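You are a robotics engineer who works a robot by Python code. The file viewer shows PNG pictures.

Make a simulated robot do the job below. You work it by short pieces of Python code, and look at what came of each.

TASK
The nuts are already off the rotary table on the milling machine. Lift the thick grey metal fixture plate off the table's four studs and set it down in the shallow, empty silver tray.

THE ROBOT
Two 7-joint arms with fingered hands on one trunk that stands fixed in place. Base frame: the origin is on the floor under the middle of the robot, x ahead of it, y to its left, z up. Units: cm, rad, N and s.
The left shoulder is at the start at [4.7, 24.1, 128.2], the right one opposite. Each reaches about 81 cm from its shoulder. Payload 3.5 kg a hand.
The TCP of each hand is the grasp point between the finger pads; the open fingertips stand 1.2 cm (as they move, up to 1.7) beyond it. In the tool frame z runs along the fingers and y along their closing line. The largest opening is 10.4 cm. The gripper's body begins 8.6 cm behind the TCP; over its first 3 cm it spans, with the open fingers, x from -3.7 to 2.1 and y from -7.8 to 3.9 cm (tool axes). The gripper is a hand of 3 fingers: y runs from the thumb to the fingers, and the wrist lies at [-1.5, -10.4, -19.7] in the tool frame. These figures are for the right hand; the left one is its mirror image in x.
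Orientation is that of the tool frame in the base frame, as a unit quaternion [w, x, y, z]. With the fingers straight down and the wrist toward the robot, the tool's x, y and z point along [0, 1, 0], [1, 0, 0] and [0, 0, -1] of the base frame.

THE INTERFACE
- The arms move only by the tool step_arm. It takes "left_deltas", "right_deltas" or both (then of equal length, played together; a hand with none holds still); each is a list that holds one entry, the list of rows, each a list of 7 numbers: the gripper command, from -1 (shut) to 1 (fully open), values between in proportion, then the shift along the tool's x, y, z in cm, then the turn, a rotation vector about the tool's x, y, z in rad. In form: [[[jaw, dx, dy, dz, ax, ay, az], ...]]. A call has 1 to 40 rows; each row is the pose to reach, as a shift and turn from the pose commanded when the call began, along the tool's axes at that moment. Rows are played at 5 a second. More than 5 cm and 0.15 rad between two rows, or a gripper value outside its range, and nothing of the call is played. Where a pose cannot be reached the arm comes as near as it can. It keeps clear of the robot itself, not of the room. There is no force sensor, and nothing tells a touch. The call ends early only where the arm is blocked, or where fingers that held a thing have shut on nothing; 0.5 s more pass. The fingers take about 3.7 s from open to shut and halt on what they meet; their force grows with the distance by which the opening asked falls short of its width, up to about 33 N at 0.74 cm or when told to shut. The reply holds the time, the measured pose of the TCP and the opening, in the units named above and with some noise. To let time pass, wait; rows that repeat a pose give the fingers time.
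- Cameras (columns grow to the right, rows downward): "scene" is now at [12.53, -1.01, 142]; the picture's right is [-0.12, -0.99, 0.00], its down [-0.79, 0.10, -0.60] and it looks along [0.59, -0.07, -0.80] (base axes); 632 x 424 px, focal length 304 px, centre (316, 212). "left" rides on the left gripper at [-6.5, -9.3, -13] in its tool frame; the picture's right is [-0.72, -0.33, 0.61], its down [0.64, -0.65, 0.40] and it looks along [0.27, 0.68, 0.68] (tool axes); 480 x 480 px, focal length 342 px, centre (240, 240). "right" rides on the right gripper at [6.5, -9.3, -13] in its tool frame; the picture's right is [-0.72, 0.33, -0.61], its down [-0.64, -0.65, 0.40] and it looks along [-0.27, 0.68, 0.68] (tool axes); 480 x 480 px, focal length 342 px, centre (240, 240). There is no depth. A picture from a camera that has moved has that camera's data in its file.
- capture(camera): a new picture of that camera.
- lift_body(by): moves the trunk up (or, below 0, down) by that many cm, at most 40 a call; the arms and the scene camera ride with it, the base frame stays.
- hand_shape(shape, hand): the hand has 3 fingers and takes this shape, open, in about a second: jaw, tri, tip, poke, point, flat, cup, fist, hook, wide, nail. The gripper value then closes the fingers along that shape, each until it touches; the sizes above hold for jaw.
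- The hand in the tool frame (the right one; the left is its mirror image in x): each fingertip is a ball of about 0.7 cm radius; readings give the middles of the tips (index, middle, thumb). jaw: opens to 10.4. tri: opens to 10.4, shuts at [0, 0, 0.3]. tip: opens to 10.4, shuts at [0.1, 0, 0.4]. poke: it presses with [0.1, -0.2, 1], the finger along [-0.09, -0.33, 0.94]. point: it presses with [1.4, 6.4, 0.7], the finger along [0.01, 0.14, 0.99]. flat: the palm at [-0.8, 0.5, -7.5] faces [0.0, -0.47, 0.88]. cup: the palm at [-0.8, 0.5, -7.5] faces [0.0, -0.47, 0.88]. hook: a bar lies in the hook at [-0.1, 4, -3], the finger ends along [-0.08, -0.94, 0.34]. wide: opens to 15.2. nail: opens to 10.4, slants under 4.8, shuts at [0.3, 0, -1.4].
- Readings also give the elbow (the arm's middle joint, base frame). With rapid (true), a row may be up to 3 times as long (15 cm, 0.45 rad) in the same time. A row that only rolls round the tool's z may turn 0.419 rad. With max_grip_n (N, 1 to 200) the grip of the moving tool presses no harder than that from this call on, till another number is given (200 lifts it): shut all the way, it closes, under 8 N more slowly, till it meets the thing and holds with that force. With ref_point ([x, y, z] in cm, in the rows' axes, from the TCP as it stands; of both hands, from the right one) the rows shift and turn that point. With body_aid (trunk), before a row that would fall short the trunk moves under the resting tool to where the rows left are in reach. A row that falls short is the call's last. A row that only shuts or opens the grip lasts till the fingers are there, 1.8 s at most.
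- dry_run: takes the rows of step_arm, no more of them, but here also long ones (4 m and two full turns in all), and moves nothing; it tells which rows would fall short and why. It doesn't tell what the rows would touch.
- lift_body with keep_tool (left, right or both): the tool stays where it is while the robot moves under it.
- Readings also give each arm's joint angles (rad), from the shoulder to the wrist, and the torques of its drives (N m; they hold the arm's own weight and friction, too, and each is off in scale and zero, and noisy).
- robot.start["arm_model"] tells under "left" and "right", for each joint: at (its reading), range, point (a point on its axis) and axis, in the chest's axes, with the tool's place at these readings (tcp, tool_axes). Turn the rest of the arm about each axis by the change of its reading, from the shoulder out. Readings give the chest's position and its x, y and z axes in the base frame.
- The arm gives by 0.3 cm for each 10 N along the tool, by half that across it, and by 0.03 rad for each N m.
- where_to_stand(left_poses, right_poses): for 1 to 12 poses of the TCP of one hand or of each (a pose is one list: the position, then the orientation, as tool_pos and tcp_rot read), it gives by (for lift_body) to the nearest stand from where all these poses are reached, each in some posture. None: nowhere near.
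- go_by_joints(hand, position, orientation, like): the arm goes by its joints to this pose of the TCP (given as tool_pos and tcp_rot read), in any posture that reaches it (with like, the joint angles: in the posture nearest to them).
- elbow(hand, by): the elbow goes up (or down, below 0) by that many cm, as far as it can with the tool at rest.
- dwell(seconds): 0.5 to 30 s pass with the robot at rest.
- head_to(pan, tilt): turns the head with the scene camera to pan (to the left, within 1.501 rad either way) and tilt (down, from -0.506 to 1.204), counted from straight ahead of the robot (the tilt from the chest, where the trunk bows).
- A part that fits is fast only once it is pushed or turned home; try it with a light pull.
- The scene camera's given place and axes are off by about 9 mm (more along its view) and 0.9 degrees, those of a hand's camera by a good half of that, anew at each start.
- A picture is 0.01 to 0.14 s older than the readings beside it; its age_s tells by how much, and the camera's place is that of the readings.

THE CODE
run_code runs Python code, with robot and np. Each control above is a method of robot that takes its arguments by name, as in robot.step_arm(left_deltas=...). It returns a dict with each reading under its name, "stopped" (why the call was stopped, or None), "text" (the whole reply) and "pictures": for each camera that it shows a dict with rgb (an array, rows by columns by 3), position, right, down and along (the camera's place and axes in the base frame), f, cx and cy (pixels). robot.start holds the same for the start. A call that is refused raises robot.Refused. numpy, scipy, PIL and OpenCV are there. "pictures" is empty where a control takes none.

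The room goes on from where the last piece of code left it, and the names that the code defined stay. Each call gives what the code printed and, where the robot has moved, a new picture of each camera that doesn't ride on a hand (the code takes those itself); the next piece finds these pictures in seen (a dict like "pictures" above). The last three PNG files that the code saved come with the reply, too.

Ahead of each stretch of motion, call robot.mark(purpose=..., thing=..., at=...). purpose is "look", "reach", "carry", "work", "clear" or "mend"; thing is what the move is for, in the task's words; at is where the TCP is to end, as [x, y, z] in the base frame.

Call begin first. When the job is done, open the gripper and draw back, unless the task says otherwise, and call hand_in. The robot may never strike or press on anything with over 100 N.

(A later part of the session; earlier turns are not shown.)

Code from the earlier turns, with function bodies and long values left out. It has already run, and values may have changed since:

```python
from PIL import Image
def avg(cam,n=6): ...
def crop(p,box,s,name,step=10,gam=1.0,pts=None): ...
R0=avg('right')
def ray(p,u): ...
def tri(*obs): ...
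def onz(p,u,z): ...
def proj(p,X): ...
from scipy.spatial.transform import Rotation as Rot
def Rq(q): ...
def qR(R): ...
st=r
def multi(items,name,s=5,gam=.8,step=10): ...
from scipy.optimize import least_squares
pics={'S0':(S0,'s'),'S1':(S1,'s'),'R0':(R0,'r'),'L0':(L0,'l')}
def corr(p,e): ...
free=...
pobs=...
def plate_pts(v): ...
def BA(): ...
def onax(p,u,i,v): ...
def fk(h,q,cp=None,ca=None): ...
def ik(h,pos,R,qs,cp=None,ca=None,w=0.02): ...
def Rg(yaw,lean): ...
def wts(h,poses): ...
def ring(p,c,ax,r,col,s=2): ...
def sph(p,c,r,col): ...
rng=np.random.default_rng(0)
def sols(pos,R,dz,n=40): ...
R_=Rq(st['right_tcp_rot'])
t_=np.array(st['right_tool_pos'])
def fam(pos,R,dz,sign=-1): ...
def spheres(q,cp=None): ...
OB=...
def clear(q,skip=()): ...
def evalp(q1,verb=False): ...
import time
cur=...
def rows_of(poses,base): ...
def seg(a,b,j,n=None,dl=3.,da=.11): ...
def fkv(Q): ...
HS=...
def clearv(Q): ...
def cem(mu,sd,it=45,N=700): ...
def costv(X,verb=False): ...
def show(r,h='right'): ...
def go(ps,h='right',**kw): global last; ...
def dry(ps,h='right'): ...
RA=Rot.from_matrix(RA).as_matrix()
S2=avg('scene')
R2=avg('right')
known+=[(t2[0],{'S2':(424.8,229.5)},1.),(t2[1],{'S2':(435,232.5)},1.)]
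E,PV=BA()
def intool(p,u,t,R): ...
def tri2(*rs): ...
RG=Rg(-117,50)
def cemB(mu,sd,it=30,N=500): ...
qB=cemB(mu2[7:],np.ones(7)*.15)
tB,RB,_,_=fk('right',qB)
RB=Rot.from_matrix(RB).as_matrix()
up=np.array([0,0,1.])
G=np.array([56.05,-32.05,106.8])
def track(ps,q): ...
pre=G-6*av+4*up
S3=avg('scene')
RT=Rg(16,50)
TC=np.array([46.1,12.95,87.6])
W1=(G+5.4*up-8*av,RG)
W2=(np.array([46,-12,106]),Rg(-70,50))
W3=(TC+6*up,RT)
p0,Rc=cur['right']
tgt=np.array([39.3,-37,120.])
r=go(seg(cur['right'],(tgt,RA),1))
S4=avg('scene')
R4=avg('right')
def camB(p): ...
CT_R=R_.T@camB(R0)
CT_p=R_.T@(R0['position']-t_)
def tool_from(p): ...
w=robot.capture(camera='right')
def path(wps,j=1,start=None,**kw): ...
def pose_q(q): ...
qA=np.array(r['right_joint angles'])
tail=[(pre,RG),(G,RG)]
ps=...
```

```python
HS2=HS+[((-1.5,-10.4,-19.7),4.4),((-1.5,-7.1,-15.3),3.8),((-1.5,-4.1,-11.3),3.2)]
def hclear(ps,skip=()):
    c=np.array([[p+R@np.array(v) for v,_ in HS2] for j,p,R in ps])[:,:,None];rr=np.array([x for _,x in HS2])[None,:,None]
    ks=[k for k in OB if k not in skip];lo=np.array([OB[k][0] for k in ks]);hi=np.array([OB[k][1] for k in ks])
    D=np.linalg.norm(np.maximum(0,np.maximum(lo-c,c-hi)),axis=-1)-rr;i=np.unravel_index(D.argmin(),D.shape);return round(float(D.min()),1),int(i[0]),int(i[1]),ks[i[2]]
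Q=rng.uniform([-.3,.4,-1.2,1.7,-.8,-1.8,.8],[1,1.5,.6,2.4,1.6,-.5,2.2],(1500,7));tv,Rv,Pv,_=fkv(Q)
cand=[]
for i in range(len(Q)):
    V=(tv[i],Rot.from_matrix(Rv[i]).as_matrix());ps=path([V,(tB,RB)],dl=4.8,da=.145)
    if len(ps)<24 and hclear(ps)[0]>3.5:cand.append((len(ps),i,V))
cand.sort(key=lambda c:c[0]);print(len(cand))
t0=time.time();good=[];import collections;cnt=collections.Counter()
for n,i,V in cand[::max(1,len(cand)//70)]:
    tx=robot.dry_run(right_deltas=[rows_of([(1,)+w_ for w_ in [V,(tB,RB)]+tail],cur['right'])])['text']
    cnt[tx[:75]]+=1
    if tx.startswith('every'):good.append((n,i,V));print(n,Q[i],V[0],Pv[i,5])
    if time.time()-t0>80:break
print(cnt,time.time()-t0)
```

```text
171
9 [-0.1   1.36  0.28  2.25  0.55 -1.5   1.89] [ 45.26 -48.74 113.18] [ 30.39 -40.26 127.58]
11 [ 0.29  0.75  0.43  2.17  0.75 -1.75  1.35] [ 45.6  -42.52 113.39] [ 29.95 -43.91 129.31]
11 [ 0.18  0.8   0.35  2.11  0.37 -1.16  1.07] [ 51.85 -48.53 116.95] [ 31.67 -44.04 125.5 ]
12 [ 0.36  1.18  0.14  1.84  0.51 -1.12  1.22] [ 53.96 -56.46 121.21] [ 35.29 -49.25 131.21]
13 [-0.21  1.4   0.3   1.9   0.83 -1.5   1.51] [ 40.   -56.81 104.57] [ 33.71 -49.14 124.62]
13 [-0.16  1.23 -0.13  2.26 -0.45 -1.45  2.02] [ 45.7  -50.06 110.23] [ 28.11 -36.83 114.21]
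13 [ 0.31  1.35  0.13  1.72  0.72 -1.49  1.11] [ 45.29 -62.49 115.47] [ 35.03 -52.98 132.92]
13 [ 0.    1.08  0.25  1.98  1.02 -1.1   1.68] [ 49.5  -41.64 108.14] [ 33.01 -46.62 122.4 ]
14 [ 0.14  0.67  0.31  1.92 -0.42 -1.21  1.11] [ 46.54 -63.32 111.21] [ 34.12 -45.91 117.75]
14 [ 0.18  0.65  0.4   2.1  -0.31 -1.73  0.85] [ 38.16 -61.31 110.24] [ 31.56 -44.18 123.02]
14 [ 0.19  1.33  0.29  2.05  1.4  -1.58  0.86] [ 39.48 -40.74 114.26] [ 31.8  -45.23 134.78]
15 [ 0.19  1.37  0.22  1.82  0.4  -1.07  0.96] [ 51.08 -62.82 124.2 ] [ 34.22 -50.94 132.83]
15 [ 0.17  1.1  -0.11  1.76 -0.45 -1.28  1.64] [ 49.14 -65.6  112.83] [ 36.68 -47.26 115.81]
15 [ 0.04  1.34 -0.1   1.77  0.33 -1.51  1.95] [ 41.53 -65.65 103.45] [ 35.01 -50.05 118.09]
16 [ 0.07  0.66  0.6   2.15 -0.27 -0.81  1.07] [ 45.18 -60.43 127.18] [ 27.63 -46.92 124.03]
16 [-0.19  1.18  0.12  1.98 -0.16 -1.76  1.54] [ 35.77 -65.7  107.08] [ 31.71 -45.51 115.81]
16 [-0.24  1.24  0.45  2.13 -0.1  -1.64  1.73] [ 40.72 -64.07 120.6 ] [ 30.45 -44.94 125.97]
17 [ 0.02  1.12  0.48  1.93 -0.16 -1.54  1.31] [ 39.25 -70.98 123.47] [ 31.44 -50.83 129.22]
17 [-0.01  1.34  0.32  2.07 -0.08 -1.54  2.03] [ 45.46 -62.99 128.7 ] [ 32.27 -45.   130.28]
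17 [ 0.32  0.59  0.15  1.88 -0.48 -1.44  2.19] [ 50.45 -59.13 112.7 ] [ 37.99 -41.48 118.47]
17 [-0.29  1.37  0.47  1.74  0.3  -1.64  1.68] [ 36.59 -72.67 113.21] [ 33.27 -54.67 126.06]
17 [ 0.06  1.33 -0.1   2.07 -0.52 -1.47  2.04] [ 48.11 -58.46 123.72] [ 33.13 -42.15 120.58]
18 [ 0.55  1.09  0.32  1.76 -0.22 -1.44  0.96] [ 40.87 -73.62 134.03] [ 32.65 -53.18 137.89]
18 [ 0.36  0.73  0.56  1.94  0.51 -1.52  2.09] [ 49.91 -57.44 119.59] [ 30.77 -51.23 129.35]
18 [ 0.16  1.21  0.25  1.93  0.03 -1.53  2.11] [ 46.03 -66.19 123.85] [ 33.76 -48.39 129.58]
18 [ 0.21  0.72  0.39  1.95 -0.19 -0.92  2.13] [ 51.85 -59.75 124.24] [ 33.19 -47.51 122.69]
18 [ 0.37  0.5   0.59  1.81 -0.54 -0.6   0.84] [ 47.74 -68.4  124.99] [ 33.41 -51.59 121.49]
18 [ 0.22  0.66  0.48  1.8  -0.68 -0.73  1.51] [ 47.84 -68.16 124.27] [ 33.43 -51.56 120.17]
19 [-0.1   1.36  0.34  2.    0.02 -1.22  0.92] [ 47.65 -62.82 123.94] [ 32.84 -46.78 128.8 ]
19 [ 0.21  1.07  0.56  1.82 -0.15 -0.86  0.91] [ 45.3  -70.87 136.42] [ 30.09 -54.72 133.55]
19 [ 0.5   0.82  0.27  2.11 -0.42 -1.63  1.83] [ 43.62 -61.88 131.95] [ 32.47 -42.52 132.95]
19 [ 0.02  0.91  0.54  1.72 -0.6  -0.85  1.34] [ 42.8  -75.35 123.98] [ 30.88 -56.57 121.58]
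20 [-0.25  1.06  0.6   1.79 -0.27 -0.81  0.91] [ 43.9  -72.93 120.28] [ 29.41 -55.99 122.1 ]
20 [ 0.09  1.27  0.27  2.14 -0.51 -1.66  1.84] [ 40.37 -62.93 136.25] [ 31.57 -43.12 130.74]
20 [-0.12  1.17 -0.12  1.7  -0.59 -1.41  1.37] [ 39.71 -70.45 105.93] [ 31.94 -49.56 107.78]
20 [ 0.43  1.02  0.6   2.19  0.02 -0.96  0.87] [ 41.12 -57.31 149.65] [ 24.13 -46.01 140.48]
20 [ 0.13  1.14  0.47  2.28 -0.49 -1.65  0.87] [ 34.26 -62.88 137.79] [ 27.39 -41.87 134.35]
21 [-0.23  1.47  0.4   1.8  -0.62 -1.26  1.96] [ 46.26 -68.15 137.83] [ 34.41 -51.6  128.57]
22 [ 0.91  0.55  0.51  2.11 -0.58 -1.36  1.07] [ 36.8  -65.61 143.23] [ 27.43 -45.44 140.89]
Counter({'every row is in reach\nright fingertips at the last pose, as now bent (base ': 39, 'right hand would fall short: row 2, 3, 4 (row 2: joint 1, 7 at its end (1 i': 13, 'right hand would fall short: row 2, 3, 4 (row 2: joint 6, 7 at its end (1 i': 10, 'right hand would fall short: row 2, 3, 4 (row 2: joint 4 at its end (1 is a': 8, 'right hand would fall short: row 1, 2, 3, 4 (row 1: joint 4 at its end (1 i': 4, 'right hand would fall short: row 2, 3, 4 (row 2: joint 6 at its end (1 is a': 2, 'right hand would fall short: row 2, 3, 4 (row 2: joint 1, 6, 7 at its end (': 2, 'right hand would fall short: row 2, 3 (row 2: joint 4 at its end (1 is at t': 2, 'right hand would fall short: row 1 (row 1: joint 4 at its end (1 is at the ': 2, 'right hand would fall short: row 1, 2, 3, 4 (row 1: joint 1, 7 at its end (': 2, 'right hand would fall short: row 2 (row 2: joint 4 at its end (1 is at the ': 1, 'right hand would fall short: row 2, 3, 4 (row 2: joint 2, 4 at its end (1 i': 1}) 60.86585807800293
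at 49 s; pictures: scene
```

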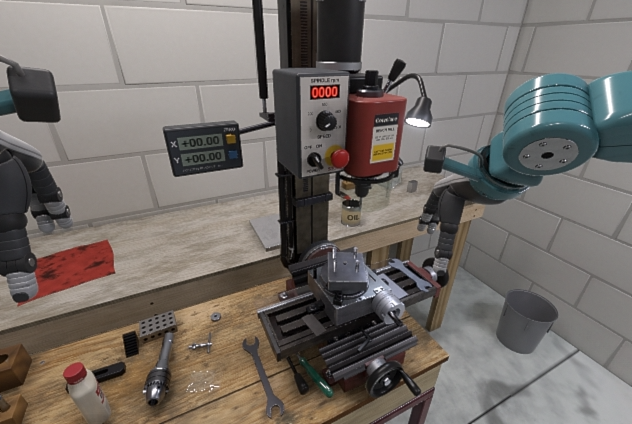

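```python
V=(good[0][2][0]+np.array([-.8,-1.2,0]),good[0][2][1])
ps=path([V,(tB,RB)]);print(len(ps),hclear(ps))
full=ps+[(1,)+w_ for w_ in tail+[(G+5.4*up,RG),W1,W2,W3,(TC,RT)]]
tx=robot.dry_run(right_deltas=[rows_of(full,cur['right'])])['text'];print(tx)
S5=robot.capture(camera='scene')['pictures']['scene']
D=np.abs(S5['rgb'].astype(int)-S4['rgb']).max(2);Image.fromarray(np.clip(D*4,0,255).astype(np.uint8)).save('a.png')
if tx.startswith('every'):
    robot.mark(purpose='reach',thing='fixture plate',at=[float(v) for v in tB])
    r=go(ps);R5=avg('right',3);crop(R5,(0,0,480,480),2,'b.png',step=50,gam=.8)
```

```text
13 (5.4, 0, 0, 'guard')
every row is in reach
right fingertips at the last pose, as now bent (base frame): [[51.4, 15.2, 87.9], [51.7, 14.2, 86.5], [40.1, 11.5, 87.5]]
stopped None t 56.0
  tool_pos [46.88, -36.19, 113.63]
  tcp_rot [0.061, 0.89, -0.007, 0.451]
  opening 9.67
  fingertips [[0.59, 5.85, 0.37], [-1.03, 5.86, 0.4], [0.1, -6.04, 0.2]]
  joint angles [0.438, 0.56, -0.342, 2.389, -0.45, -2.012, 1.963]
  joint torques [8.92, 4.38, 2.64, 1.94, -0.33, 0.71, 0.04]
  elbow [16.49, -39.22, 104.7]
  chest [2.62, 0.04, 128.34] [0.0738, -0.0005, 0.9973]
  err [-0.04  0.02 -0.22] [-0.01  0.31 -0.11]
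at 58 s; pictures: scene, a.png, b.png
```

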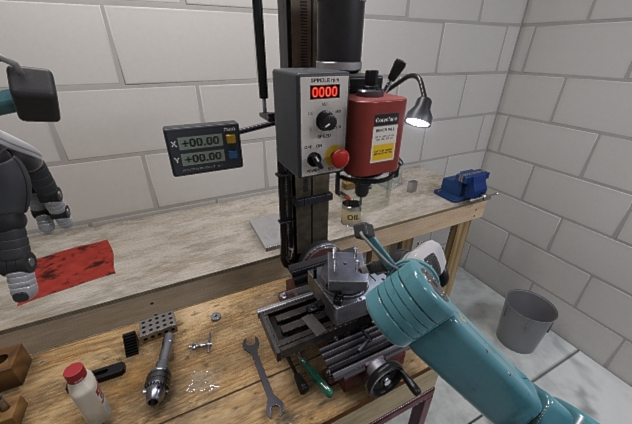

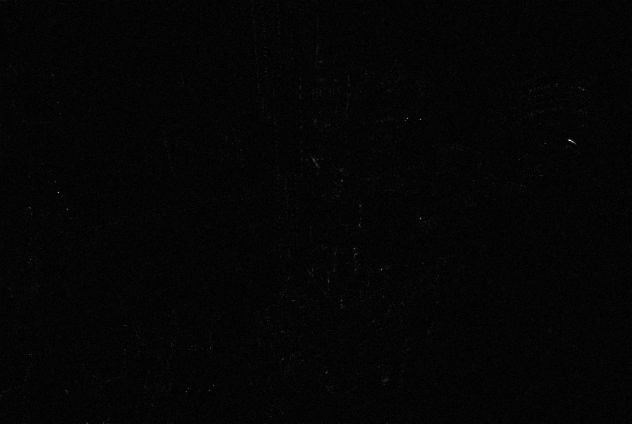

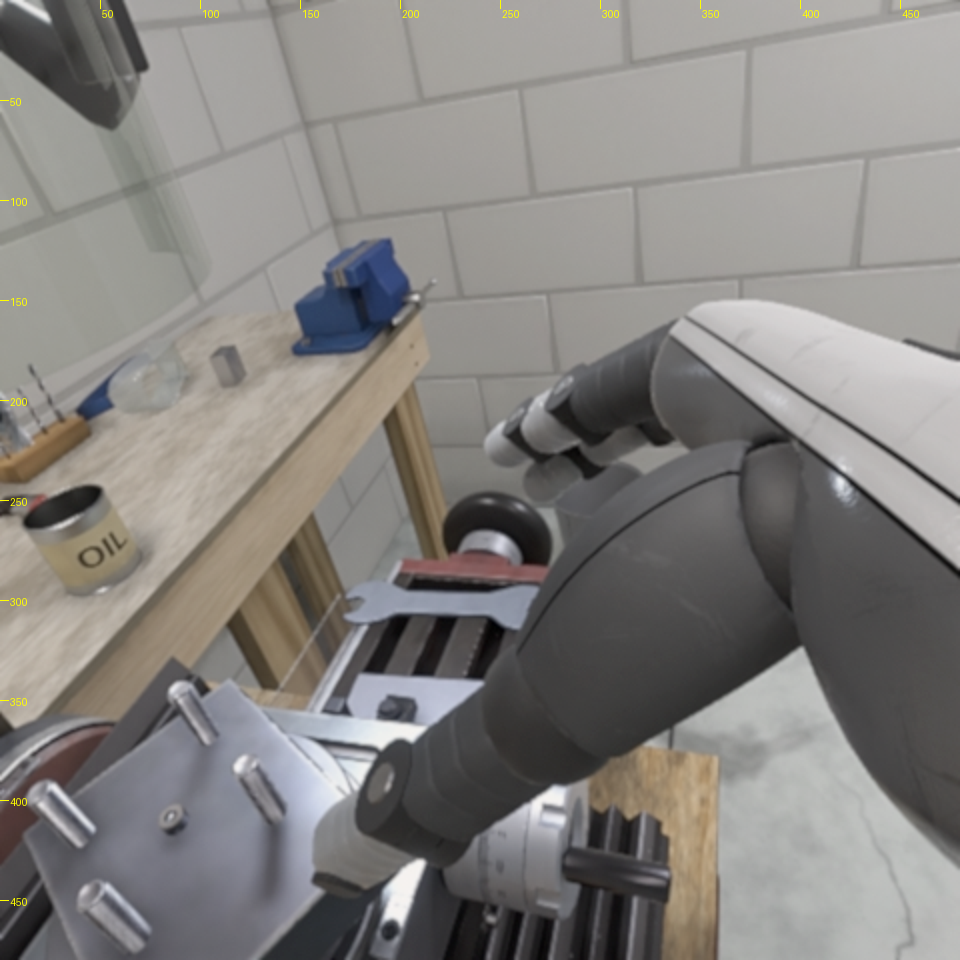

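```python
fr=[robot.capture(camera='right')['pictures']['right'] for _ in range(3)]
multi([(R2,(230,160,340,270))]+[(f,(230,160,340,270)) for f in fr],'a.png',s=4,gam=.8)
R5c=corr(R5,E['r']);pp=plate_pts(PV)
crop(R5,(0,320,220,480),6,'b.png',gam=.8,pts=proj(R5c,np.array(list(pp.values())+[[59.88,-31.27,109.16],[57.89,-35.25,109.28],[55.9,-29.24,109.28],[53.88,-33.18,109.32],[50.93,-32.46,102.08]])))
```

```text
at 61 s; pictures: a.png, b.png
```

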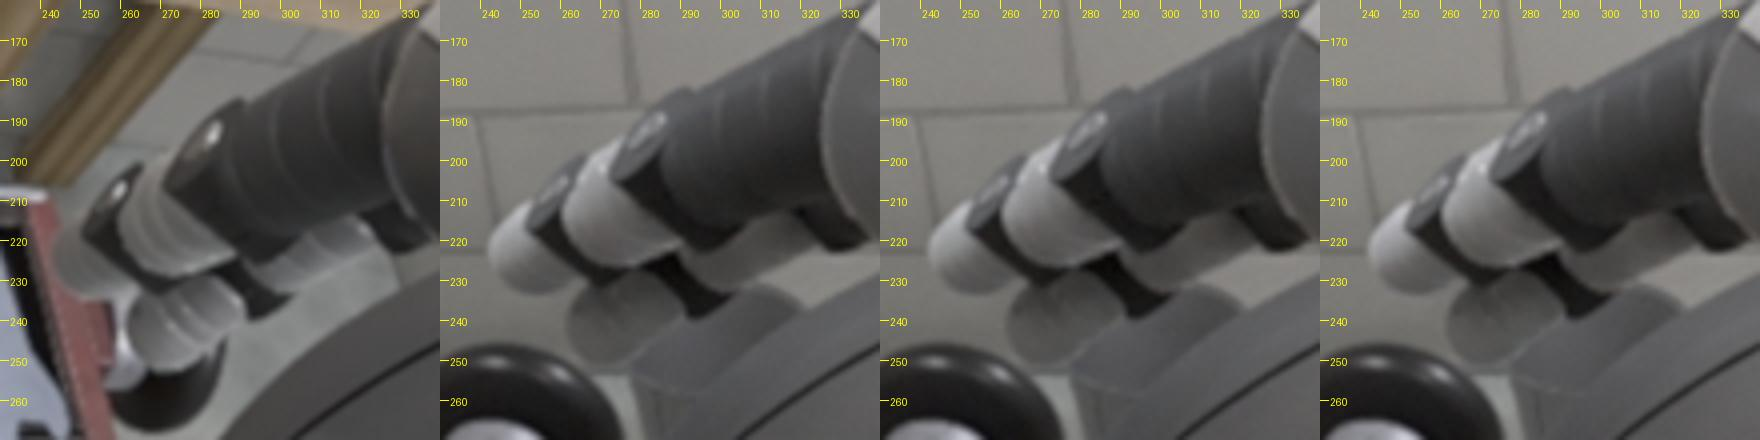

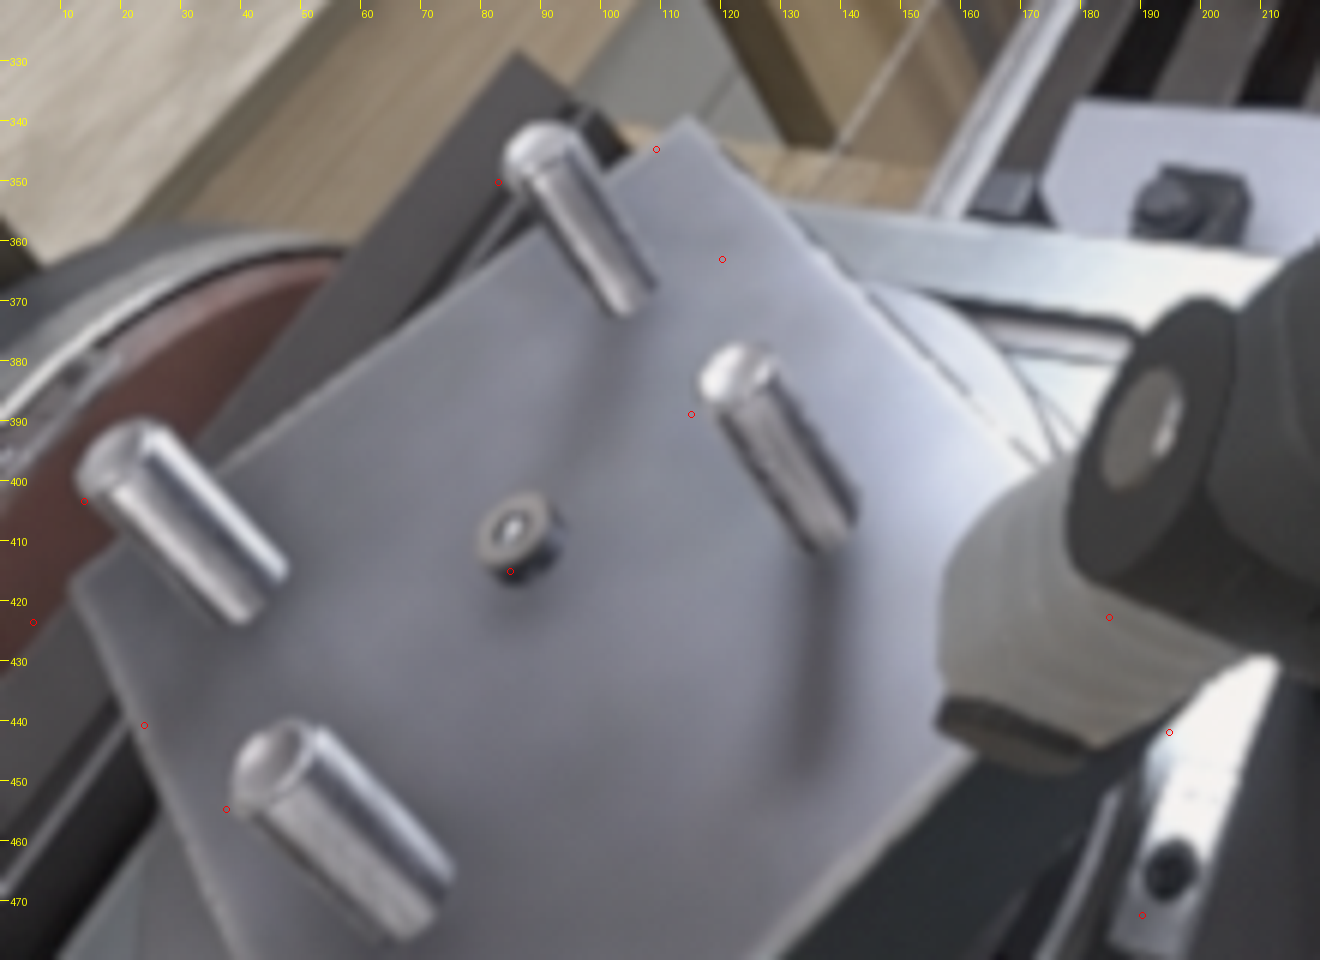

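```python
pics['R5']=(R5,'r')
pobs['FR']['R5']=(114.5,339);pobs['FL']['R5']=(11,417)
for k,u in {'tFL':(19,396),'tFR':(89,344.5),'tNL':(45,447),'tNR':(122.3,382.3),'idx':(195,465),'pin':(85.8,408.3)}.items():free[k]['R5']=u
E,PV=BA()
print(R5['position'],fr[-1]['position'],tool_from(fr[-1])[0])
R4c=corr(R4,E['r']);pp=plate_pts(PV)
crop(R4,(15,120,185,290),6,'a.png',gam=.7,pts=proj(R4c,np.array(list(pp.values()))))
```

```text
res tFL R0 [ 0.78 -1.44]
  res pin R5 [0.08 1.23]
  res tip S0 [-1.52  0.39]
  res tip R0 [-0.3  -3.12]
  res tip S0 [-1.21  0.31]
  res tip R0 [-1.26 -2.63]
  res tip S1 [ 0.08 -1.55]
  res tip R0 [ 3.4  -9.03]
  res tip S1 [0.03 1.27]
  res tip S0 [ 0.27 -1.8 ]
  res tip L0 [ 0.84 -1.91]
  res tip S2 [-0.99  1.58]
  res tip S2 [-1.03  1.89]
  res NRb R2 [-0.02  1.4 ]
  res C S1 [ 1.35 -0.06]
s [-0.45 -0.2  -0.05] [ 0.65  0.69 -0.27]
r [-0.12  0.08 -0.34] [-0.48  0.7   0.08]
l [-0.65  0.21 -0.22] [ 0.67  0.14 -0.07]
plate [ 55.54 -32.06 107.38  -0.48   9.27   7.38   2.22   0.75] sd [0.11 0.08 0.12 0.   0.07 0.05 0.11 0.21] yaw -27.46270062262454
bFL [78.68  9.67 88.07] [0.51 0.17 0.43]
bFR [78.97  3.76 88.07] [0.5  0.14 0.43]
bNL [75.5   9.51 88.04] [0.46 0.16 0.41]
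bNR [75.82  3.62 87.99] [0.45 0.13 0.41]
dot [92.17  8.94 82.02] [0.78 0.21 0.62]
wash [74.99 -6.37 86.47] [0.45 0.11 0.44]
knot [62.69 -2.01 85.58] [0.32 0.1  0.38]
boxBL [ 52.98 -21.22 129.46] [0.36 0.1  0.15]
stop [ 51.13 -26.72 132.07] [0.5  0.22 0.15]
rtNL [ 50.51 -27.07 102.46] [0.14 0.07 0.22]
trFR [52.97  7.26 86.93] [0.31 0.13 0.52]
trFL [48.86 20.66 87.28] [0.3  0.22 0.52]
tFL [ 59.26 -31.25 109.76] [0.24 0.12 0.2 ]
tFR [ 57.13 -35.1  109.92] [0.19 0.13 0.18]
tNL [ 55.39 -29.25 109.76] [0.2  0.1  0.22]
tNR [ 53.23 -33.05 109.92] [0.14 0.1  0.16]
pin [ 56.32 -32.2  107.63] [0.21 0.12 0.23]
screw [ 51.4  -28.2  105.02] [0.17 0.08 0.23]
lever [ 59.96 -27.11 105.14] [0.23 0.09 0.24]
idx [ 50.53 -32.45 102.59] [0.12 0.09 0.22]
s1 [ 50.61 -36.53 103.  ] [0.16 0.13 0.24]
cutter [ 54.32 -33.39 120.31] [0.31 0.15 0.25]
[ 40.94 -25.25 125.44] [ 40.94 -25.24 125.44] [ 47.02 -36.3  113.73]
at 61 s; pictures: a.png
```

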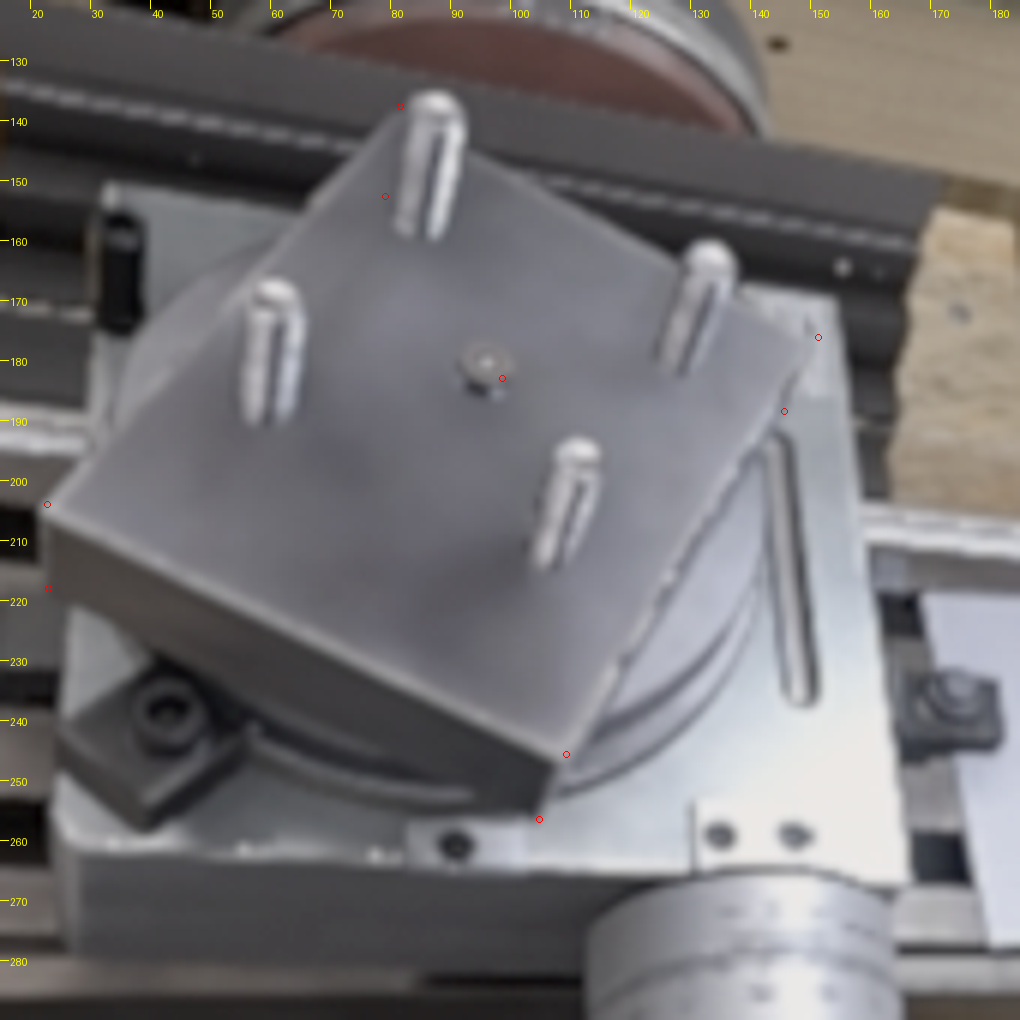

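```python
RG=Rg(-117.2,50);yaw=np.radians(-27.2);av=np.array([np.cos(yaw),np.sin(yaw),0]);bv=np.array([-av[1],av[0],0])
G=np.array([55.7,-32.05,107.2]);pre=G-3.5*av+3.6*up
mid=(G-6.5*av-1.2*bv+5*up,Rg(-112,51))
ps=path([mid,(pre,RG)],dl=2.2);print(len(ps),hclear(ps,skip=('rot','studs')))
tx=robot.dry_run(right_deltas=[rows_of(ps+[(1,G,RG),(1,G+5.5*up,RG)],cur['right'])])['text'];print(tx)
for j,p,R in ps:print((np.array(st['right_fingertips'])@R.T+p-G)@np.stack([av,bv,up],1).round(2).tolist() if False else ((np.array(st['right_fingertips'])@R.T+p-G)@np.stack([av,bv,up],1)).round(1).tolist())
if tx.startswith('every'):
    robot.mark(purpose='reach',thing='fixture plate',at=[float(v) for v in pre])
    r=go(ps);R6=avg('right',4);crop(R6,(0,0,480,480),2,'b.png',step=50,gam=.8,pts=proj(corr(R6,E['r']),np.array(list(pp.values()))))
```

```text
6 (2.6, 5, 8, 'box')
every row is in reach
right fingertips at the last pose, as now bent (base frame): [[53.5, -37.6, 112.9], [52.6, -37.1, 111.5], [58.5, -26.8, 112.5]]
[[-3.6, -11.4, 7.0], [-4.4, -11.8, 5.5], [-7.8, -0.5, 5.6]]
[[-4.1, -10.0, 6.4], [-5.1, -10.3, 5.0], [-7.5, 1.3, 5.4]]
[[-4.7, -8.5, 5.8], [-5.7, -8.7, 4.4], [-7.2, 3.0, 5.1]]
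[[-5.3, -7.0, 5.3], [-6.3, -7.1, 3.9], [-6.9, 4.7, 4.8]]
[[-4.1, -6.4, 4.6], [-5.1, -6.5, 3.2], [-5.1, 5.3, 4.1]]
[[-2.9, -5.9, 3.8], [-3.9, -5.9, 2.5], [-3.3, 5.9, 3.4]]
stopped None t 65.1
  tool_pos [52.33, -30.45, 110.7]
  tcp_rot [0.099, 0.881, -0.212, 0.411]
  opening 9.67
  fingertips [[0.59, 5.85, 0.37], [-1.03, 5.86, 0.4], [0.1, -6.04, 0.2]]
  joint angles [0.635, -0.047, -0.304, 1.831, -1.059, -2.005, 1.97]
  joint torques [12.61, -0.71, 0.49, 3.25, -0.33, 0.7, -0.05]
  elbow [23.3, -22.04, 104.08]
  chest [2.63, 0.1, 128.31] [0.074, 0.0, 0.9973]
  err [-0.26  0.   -0.1 ] [-0.02 -0.01  0.14]
at 67 s; pictures: scene, b.png
```

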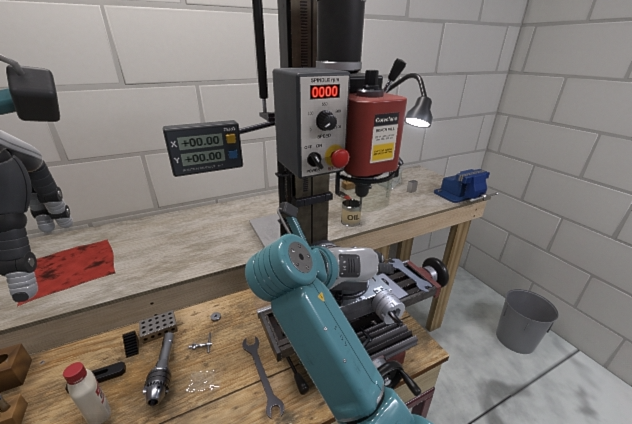

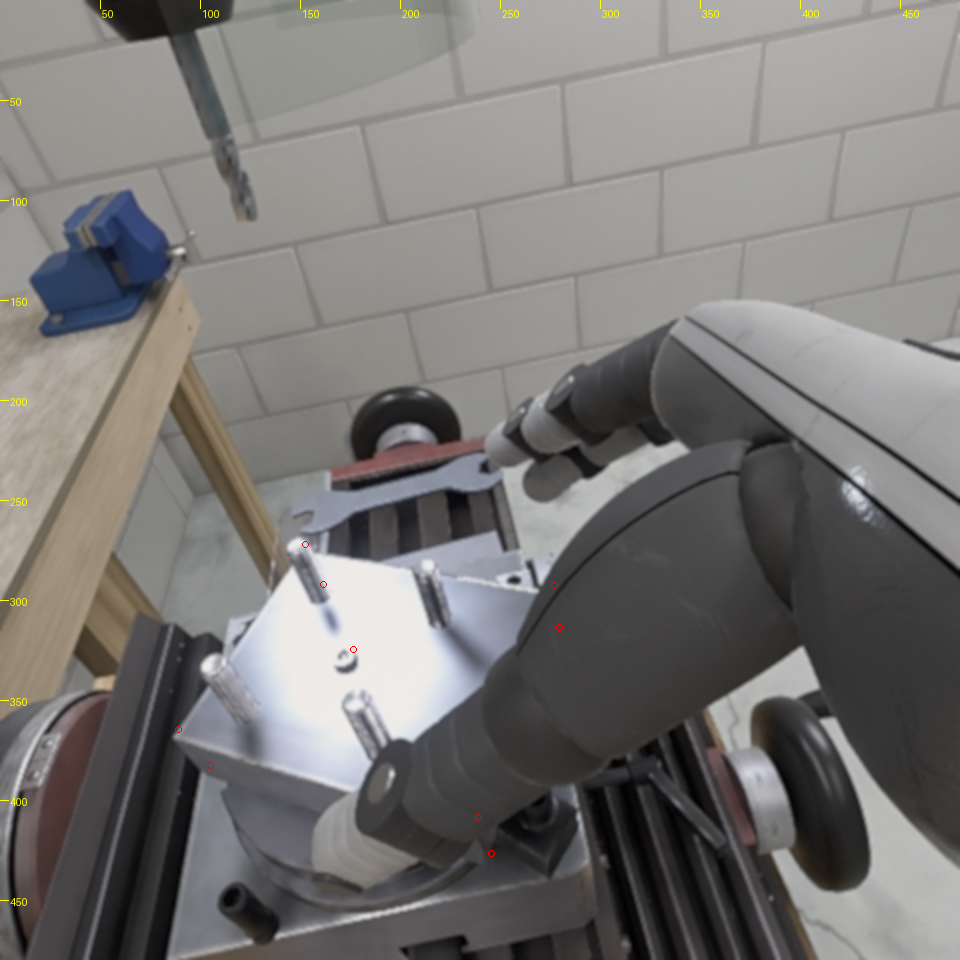

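```python
crop(R6,(75,255,205,405),8,'a.png',gam=1.3)
crop(R6,(190,260,310,450),6,'b.png',gam=.9)
crop(R6,(75,355,255,480),7,'c.png',gam=.7)
```

```text
at 67 s; pictures: a.png, b.png, c.png
```

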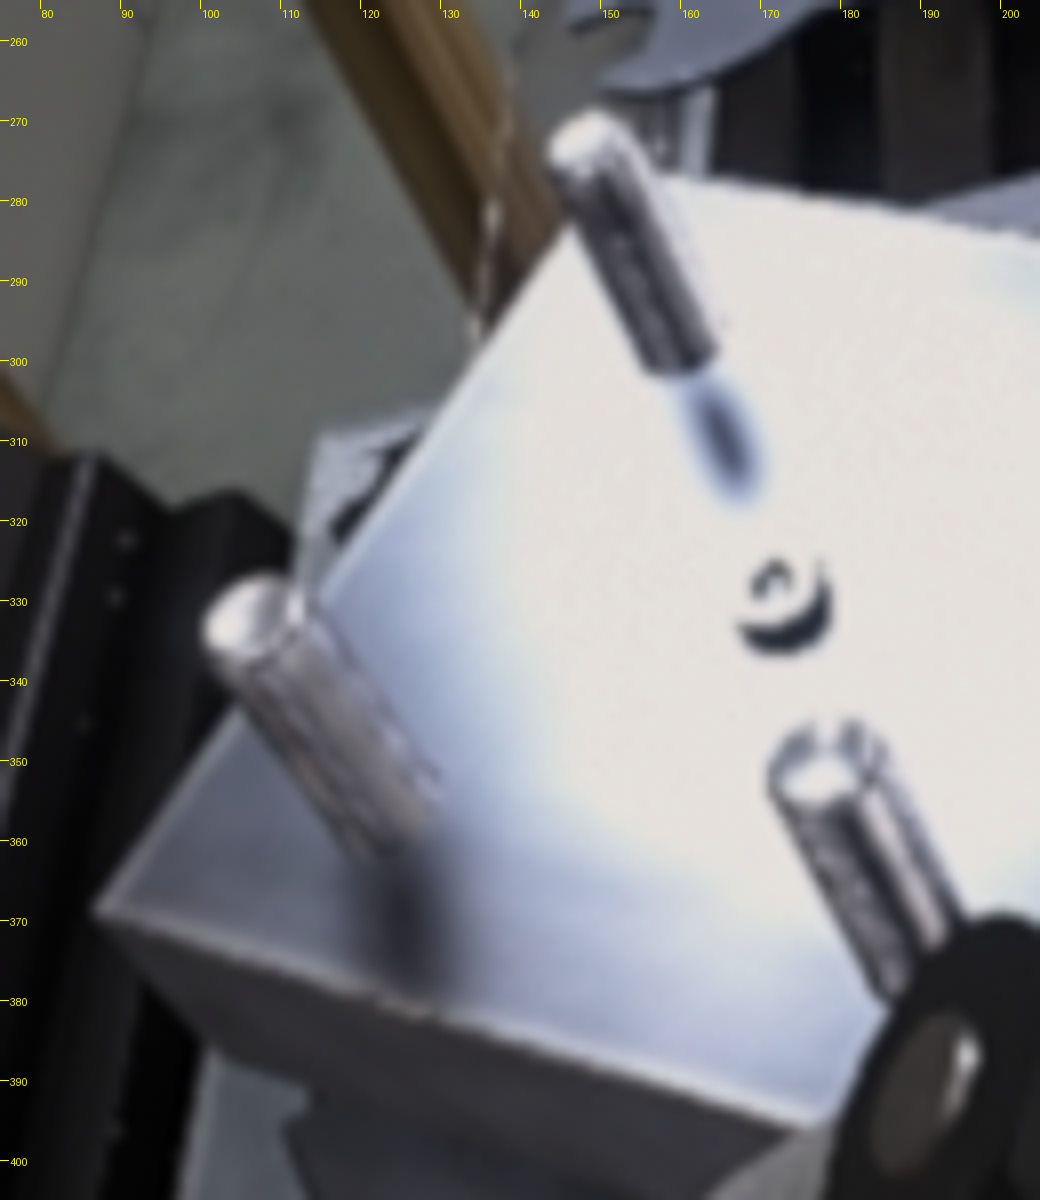

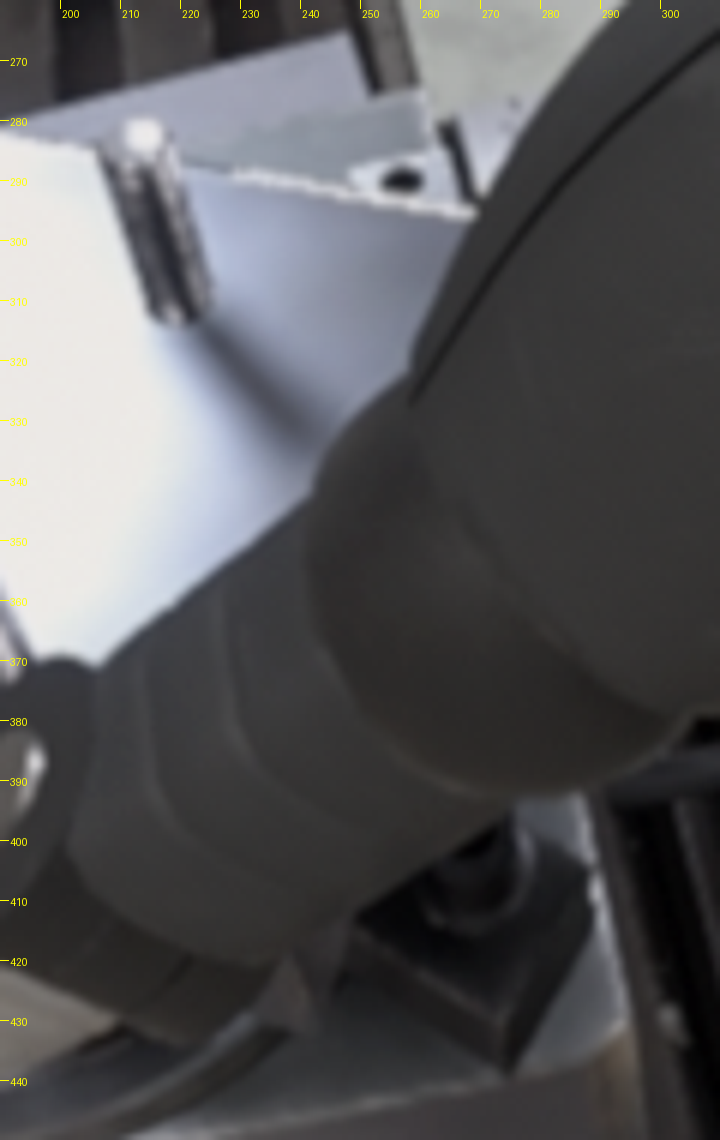

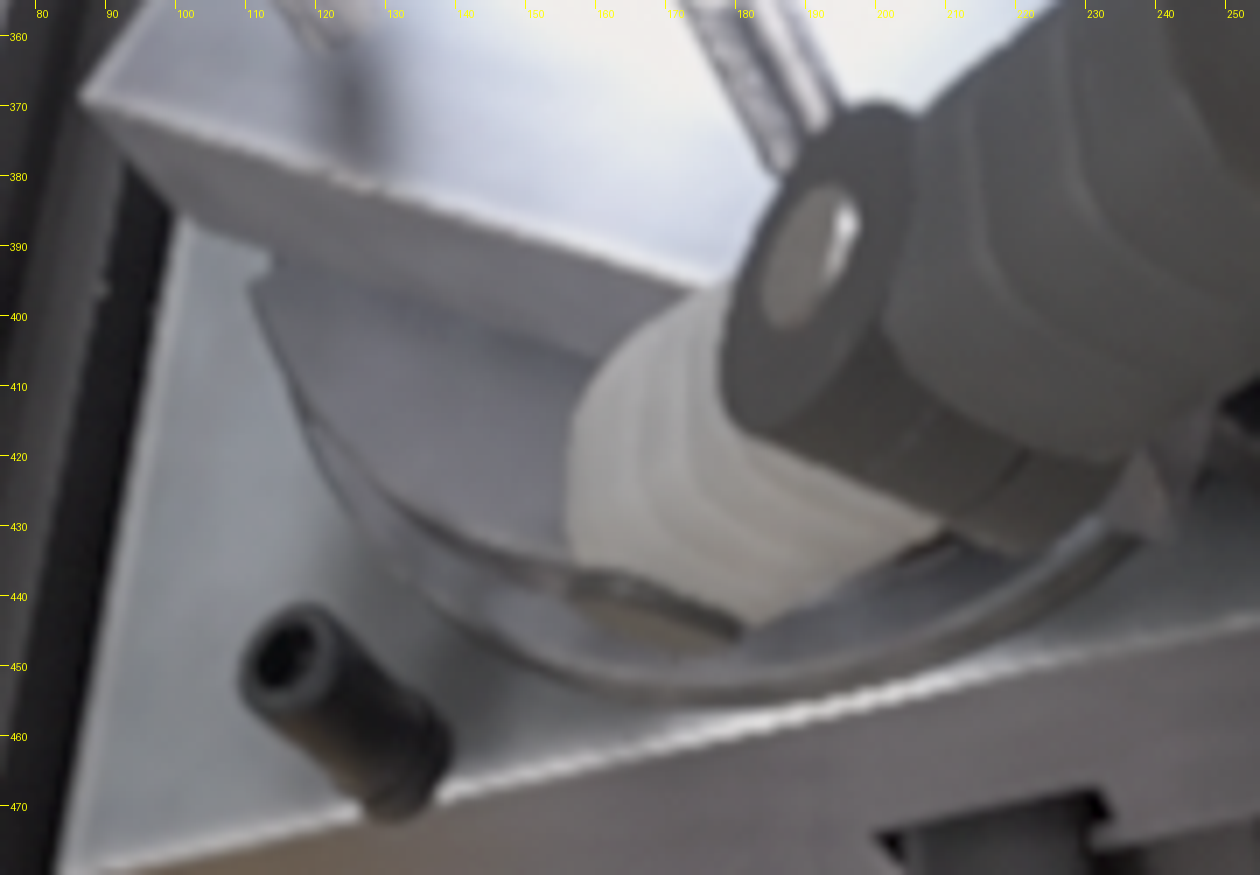

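```python
pics['R6']=(R6,'r')
pobs['FL']['R6']=(86.3,369);pobs['FR']['R6']=(151.2,275.5);pobs['FLb']={'R6':(102,387)}
for k,u in {'tFL':(106,332),'tFR':(148,273),'tNL':(177.5,350.5),'tNR':(213.3,283),'pin':(171.7,327.8),'lever':(115.7,449),'s1':(256.8,290),'rtNL':(294,433),'cutter':(123.5,109)}.items():free[k]['R6']=u
edges=[('R6','FR','NR',(269,295.3)),('R6','FR','NR',(205,284.7)),('R6','FL','NL',(176,396.3)),('R5','FL','NL',(38,480)),('R5','NL','NR',(128,480)),('R5','NL','NR',(162,446)),('R5','FR','NR',(168,394))]
def BA2(ref,sp=.2,sr=.005):
    names=list(free);vs=[k for k in pics if k[0]=='R'];n0=26+6*len(vs)
    x0=np.concatenate([np.zeros(18),PV,np.zeros(6*len(vs))]+[tri(*[(pics[k][0],u) for k,u in free[n].items()])[0] for n in names])
    def cams(x):
        E={'s':x[:6],'r':x[6:12],'l':x[12:18]};C0={k:corr(p,E[c]) for k,(p,c) in pics.items()};C=dict(C0)
        for i,k in enumerate(vs):C[k]=corr(C0[k],x[26+6*i:32+6*i])
        return E,C0,C
    def res(x,verb=False):
        E,C0,C=cams(x)
        o=[E['s']/[.5,.5,.8,.01,.01,.01],E['r']/[.3,.3,.45,.006,.006,.006],E['l']/[.3,.3,.45,.006,.006,.006],x[26:n0]/np.tile([sp]*3+[sr]*3,len(vs))]
        def add(n,X,ob,s,CC):
            for k,u in ob.items():
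                e=proj(CC[k],X)-u;o.append(e/s)
                if verb and np.abs(e).max()>1.5:print('  res',n,k,e)
        for i,n in enumerate(names): add(n,x[n0+3*i:n0+3+3*i],free[n],.7,C)
        for X,ob,s in known: add('tip',X,ob,s,C0)
        pp=plate_pts(x[18:26])
        for n,ob in pobs.items(): add(n,pp[n],ob,.7,C)
        for k,a,b,u in edges:
            A=proj(C[k],pp[a]);B=proj(C[k],pp[b]);d=(B-A)/np.linalg.norm(B-A);w=np.array(u)-A;o.append([(d[0]*w[1]-d[1]*w[0])/.7])
        return np.concatenate(o)
    s=least_squares(res,x0,loss='soft_l1');x=s.x;res(x,True);E,C0,C=cams(x)
    for k in E:print(k,E[k][:3],np.degrees(E[k][3:]))
    for i,k in enumerate(vs):print(k,C[k]['position']-C0[k]['position'],np.degrees(x[29+6*i:32+6*i]))
    def toref(x,X):
        E,C0,C=cams(x);return C0[ref]['position']+camB(C0[ref])@camB(C[ref]).T@(X-C[ref]['position'])
    c=toref(x,x[18:21]);Jn=np.array([(toref(x+d,(x+d)[18:21])-c)/1e-4 for d in np.eye(len(x))*1e-4]).T
    print('plate',x[18:26],np.degrees(x[21]),'in ref',c,np.sqrt(np.diag(Jn@np.linalg.inv(s.jac.T@s.jac)@Jn.T)),'rot',np.degrees(Rot.from_matrix(camB(C0[ref])@camB(C[ref]).T).as_rotvec()))
    F={n:x[n0+3*i:n0+3+3*i] for i,n in enumerate(names)}
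    for n in names[6:]:print(n,F[n],toref(x,F[n]))
    return E,x[18:26],c,F
E,PV,PC,F=BA2('R6')
print(tool_from(R6)[0],cur['right'][0])
```

```text
res s1 R6 [ 1.39 12.32]
  res tip R0 [ 0.63 -3.04]
  res tip S2 [-0.23  1.69]
  res NLb R2 [-0.81 -1.64]
s [-0.2  -0.4  -0.04] [ 0.34  0.3  -0.34]
r [ 0.05 -0.05 -0.16] [-0.35  0.16 -0.19]
l [-0.63  0.02 -0.22] [ 0.11  0.06 -0.  ]
R0 [-0.16  0.03  0.13] [-0.07  0.07  0.05]
R2 [-0.13 -0.07  0.04] [-0.04  0.04  0.01]
R5 [ 0.09  0.19 -0.14] [-0.2  -0.07 -0.09]
R6 [ 0.14  0.1  -0.12] [-0.23 -0.02 -0.11]
plate [ 55.9  -32.05 106.95  -0.47   9.36   7.48   2.22   0.78] -27.04443272604895 in ref [ 55.74 -32.22 107.12] [0.07 0.17 0.18] rot [-0.22 -0.04 -0.12]
knot [62.36 -1.71 85.65] [62.29 -1.98 85.71]
boxBL [ 52.8  -21.08 129.56] [ 52.65 -21.16 129.68]
stop [ 50.82 -26.48 132.18] [ 50.66 -26.54 132.32]
rtNL [ 50.7  -27.01 102.04] [ 50.56 -27.18 102.19]
trFR [52.65  7.46 87.1 ] [52.59  7.22 87.12]
trFL [48.47 20.78 87.55] [48.44 20.55 87.52]
tFL [ 59.64 -31.22 109.38] [ 59.48 -31.39 109.55]
tFR [ 57.62 -35.19 109.41] [ 57.45 -35.36 109.59]
tNL [ 55.69 -29.21 109.36] [ 55.53 -29.37 109.52]
tNR [ 53.55 -33.11 109.51] [ 53.39 -33.26 109.68]
pin [ 56.61 -32.21 107.29] [ 56.46 -32.38 107.46]
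screw [ 51.64 -28.19 104.59] [ 51.5  -28.36 104.75]
lever [ 60.32 -27.05 104.75] [ 60.18 -27.23 104.91]
idx [ 50.75 -32.48 102.19] [ 50.6  -32.66 102.36]
s1 [ 51.06 -36.77 102.37] [ 50.9  -36.95 102.55]
cutter [ 55.01 -33.65 119.8 ] [ 54.84 -33.77 119.98]
[ 52.45 -30.54 110.86] [ 52.59 -30.45 110.8 ]
at 67 s; pictures: none, as the robot has not moved
```

```python
del free['s1']['R6']
E,PV,PC,F=BA2('R6')
G=np.array([55.8,-32.09,107.0])
robot.mark(purpose='reach',thing='fixture plate',at=[float(v) for v in G])
r=go(seg(cur['right'],(G,RG),.85,n=5))
R7=avg('right',4);pp=plate_pts(np.concatenate([PC,PV[3:]]))
tp=np.array(r['right_fingertips'])@tool_from(R7)[1].T+tool_from(R7)[0];print(tool_from(R7)[0],(tp-PC)@np.stack([av,bv,up],1))
crop(R7,(80,180,380,480),4,'b.png',step=20,gam=.9,pts=proj(corr(R7,E['r']),np.vstack([np.array(list(pp.values())),tp])))
```

```text
res tip R0 [ 0.39 -3.07]
  res tip S2 [-0.22  1.7 ]
  res NLb R2 [-0.77 -1.58]
s [-0.19 -0.4  -0.05] [ 0.35  0.29 -0.34]
r [ 0.08 -0.03 -0.16] [-0.31  0.08 -0.17]
l [-0.63  0.01 -0.22] [0.1  0.06 0.  ]
R0 [-0.15  0.03  0.12] [-0.09  0.1   0.05]
R2 [-0.13 -0.08  0.04] [-0.08  0.04  0.04]
R5 [ 0.09  0.19 -0.13] [-0.22 -0.07 -0.08]
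R6 [ 0.14  0.12 -0.16] [-0.11 -0.1  -0.17]
plate [ 55.9  -32.05 106.95  -0.47   9.37   7.48   2.22   0.78] -27.003782444782217 in ref [ 55.73 -32.21 107.13] [0.07 0.17 0.18] rot [-0.08 -0.05 -0.21]
knot [62.34 -1.71 85.69] [62.29 -1.92 85.84]
boxBL [ 52.86 -21.11 129.54] [ 52.71 -21.22 129.7 ]
stop [ 50.89 -26.52 132.16] [ 50.72 -26.63 132.32]
rtNL [ 50.7  -27.02 102.06] [ 50.56 -27.17 102.23]
trFR [52.63  7.46 87.13] [52.62  7.28 87.25]
trFL [48.46 20.78 87.58] [48.5  20.62 87.67]
tFL [ 59.65 -31.22 109.37] [ 59.48 -31.39 109.55]
tFR [ 57.64 -35.2  109.39] [ 57.45 -35.36 109.58]
tNL [ 55.69 -29.21 109.35] [ 55.53 -29.37 109.52]
tNR [ 53.56 -33.11 109.49] [ 53.39 -33.26 109.67]
pin [ 56.63 -32.21 107.28] [ 56.45 -32.37 107.46]
screw [ 51.64 -28.18 104.61] [ 51.48 -28.33 104.78]
lever [ 60.31 -27.04 104.77] [ 60.16 -27.22 104.95]
idx [ 50.75 -32.47 102.2 ] [ 50.58 -32.62 102.37]
s1 [ 50.91 -36.62 102.52] [ 50.73 -36.76 102.7 ]
cutter [ 55.04 -33.67 119.78] [ 54.85 -33.81 119.96]
stopped None t 69.4
  tool_pos [55.45, -32.02, 106.85]
  tcp_rot [0.099, 0.882, -0.211, 0.409]
  opening 9.4
  fingertips [[0.56, 5.51, 0.46], [-1.17, 5.66, 0.39], [-0.01, -5.57, 0.33]]
  joint angles [0.639, -0.019, -0.262, 1.66, -0.97, -1.887, 2.107]
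  joint torques [13.66, -1.0, 0.07, 3.56, -0.46, 0.5, 0.01]
  elbow [23.35, -22.83, 104.02]
  chest [2.62, 0.1, 128.34] [0.0738, 0.0, 0.9973]
  err [-0.35  0.07 -0.15] [-0.01  0.25  0.24]
[ 55.64 -32.15 107.  ] [[ 0.62 -5.5   0.01]
 [-0.55 -5.65 -1.26]
 [ 0.13  5.58 -0.37]]
at 69 s; pictures: scene, b.png
```

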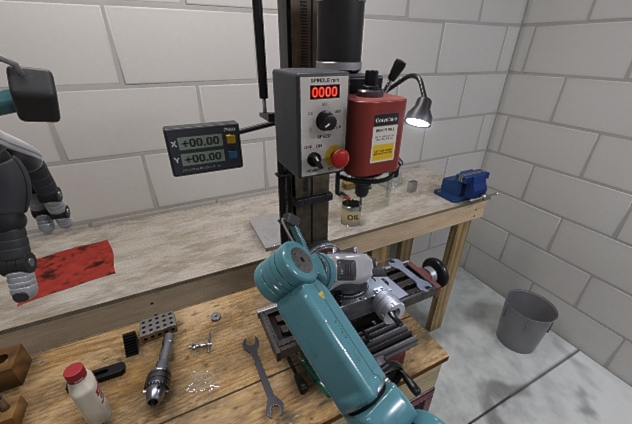

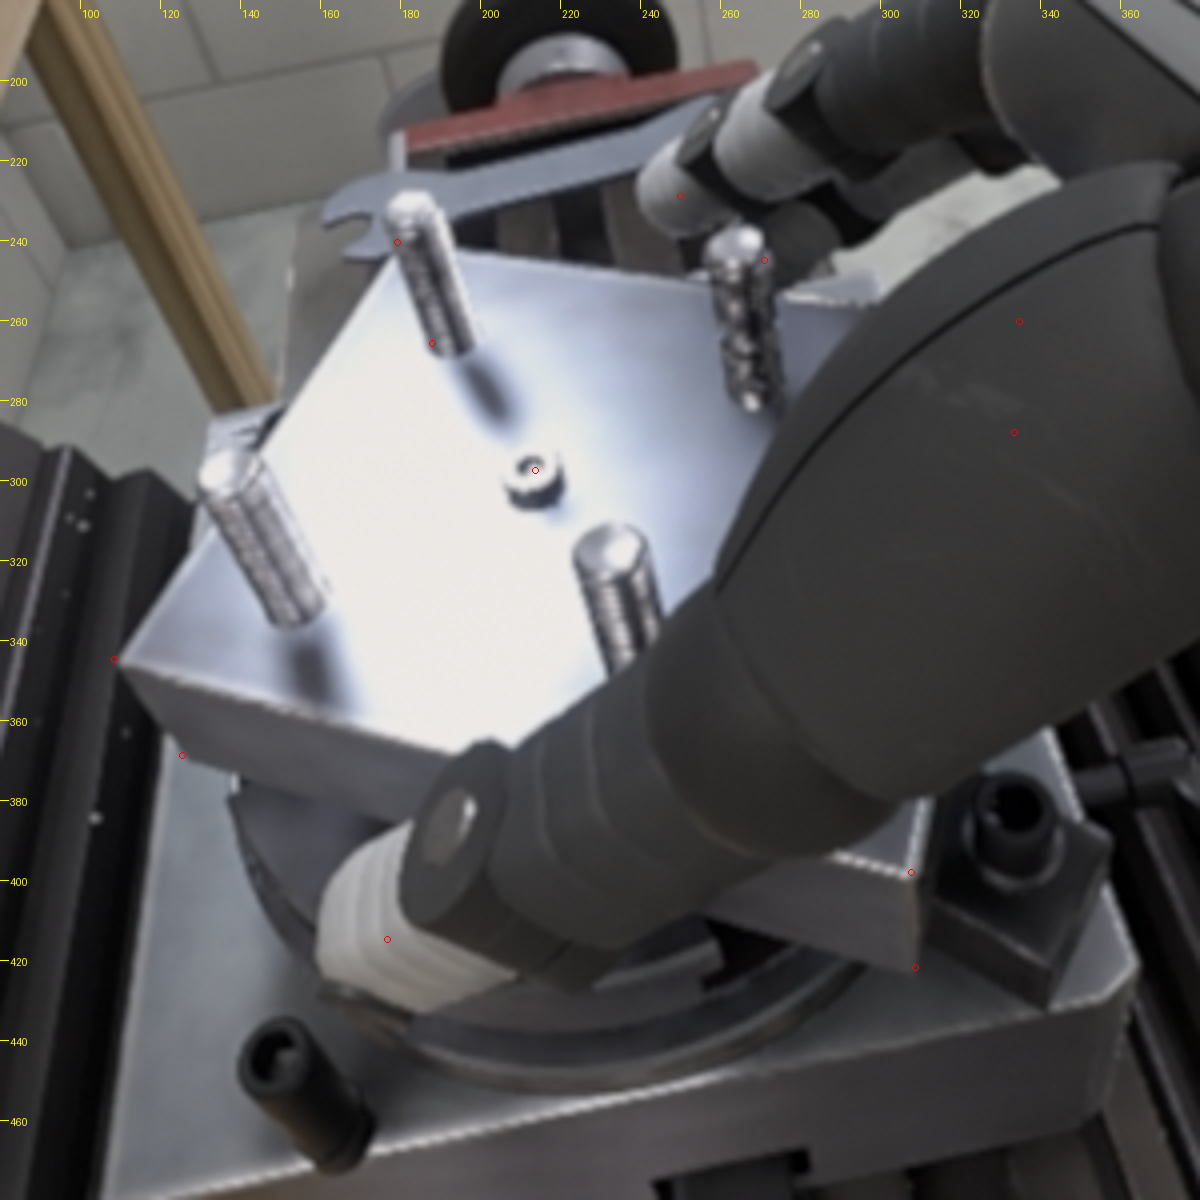

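```python
robot.mark(purpose='reach',thing='fixture plate',at=[float(v) for v in G])
r=go([(-1,G,RG)])
def look(name='b.png',PCx=None,box=(80,180,380,480),s=4):
    p=avg('right',3);t,R=tool_from(p);tp=np.array(last['right_fingertips'])@R.T+t;print('tcp',t,'tips',(tp-PC)@np.stack([av,bv,up],1))
    crop(p,box,s,name,step=20,gam=.9,pts=proj(corr(p,E['r']),np.vstack([np.array(list(pp.values())) if PCx is None else PCx@R.T+t,tp])));return p
R8=look()
```

```text
stopped None t 71.2
  tool_pos [55.61, -31.97, 106.9]
  tcp_rot [0.099, 0.882, -0.211, 0.409]
  opening 6.59
  fingertips [[0.63, 4.08, 0.38], [-1.19, 4.15, 0.41], [-0.04, -4.26, 0.31]]
  joint angles [0.639, -0.021, -0.264, 1.66, -0.97, -1.887, 2.107]
  joint torques [12.77, 0.26, 0.83, 3.47, -0.57, 0.18, -0.02]
  elbow [23.35, -22.83, 104.02]
  chest [2.64, 0.12, 128.34] [0.074, 0.0002, 0.9973]
  err [-0.19  0.12 -0.1 ] [-0.01  0.25  0.24]
tcp [ 55.61 -32.12 107.14] tips [[ 0.57 -4.05  0.26]
 [-0.58 -4.13 -1.15]
 [ 0.05  4.29 -0.24]]
at 71 s; pictures: scene, b.png
```

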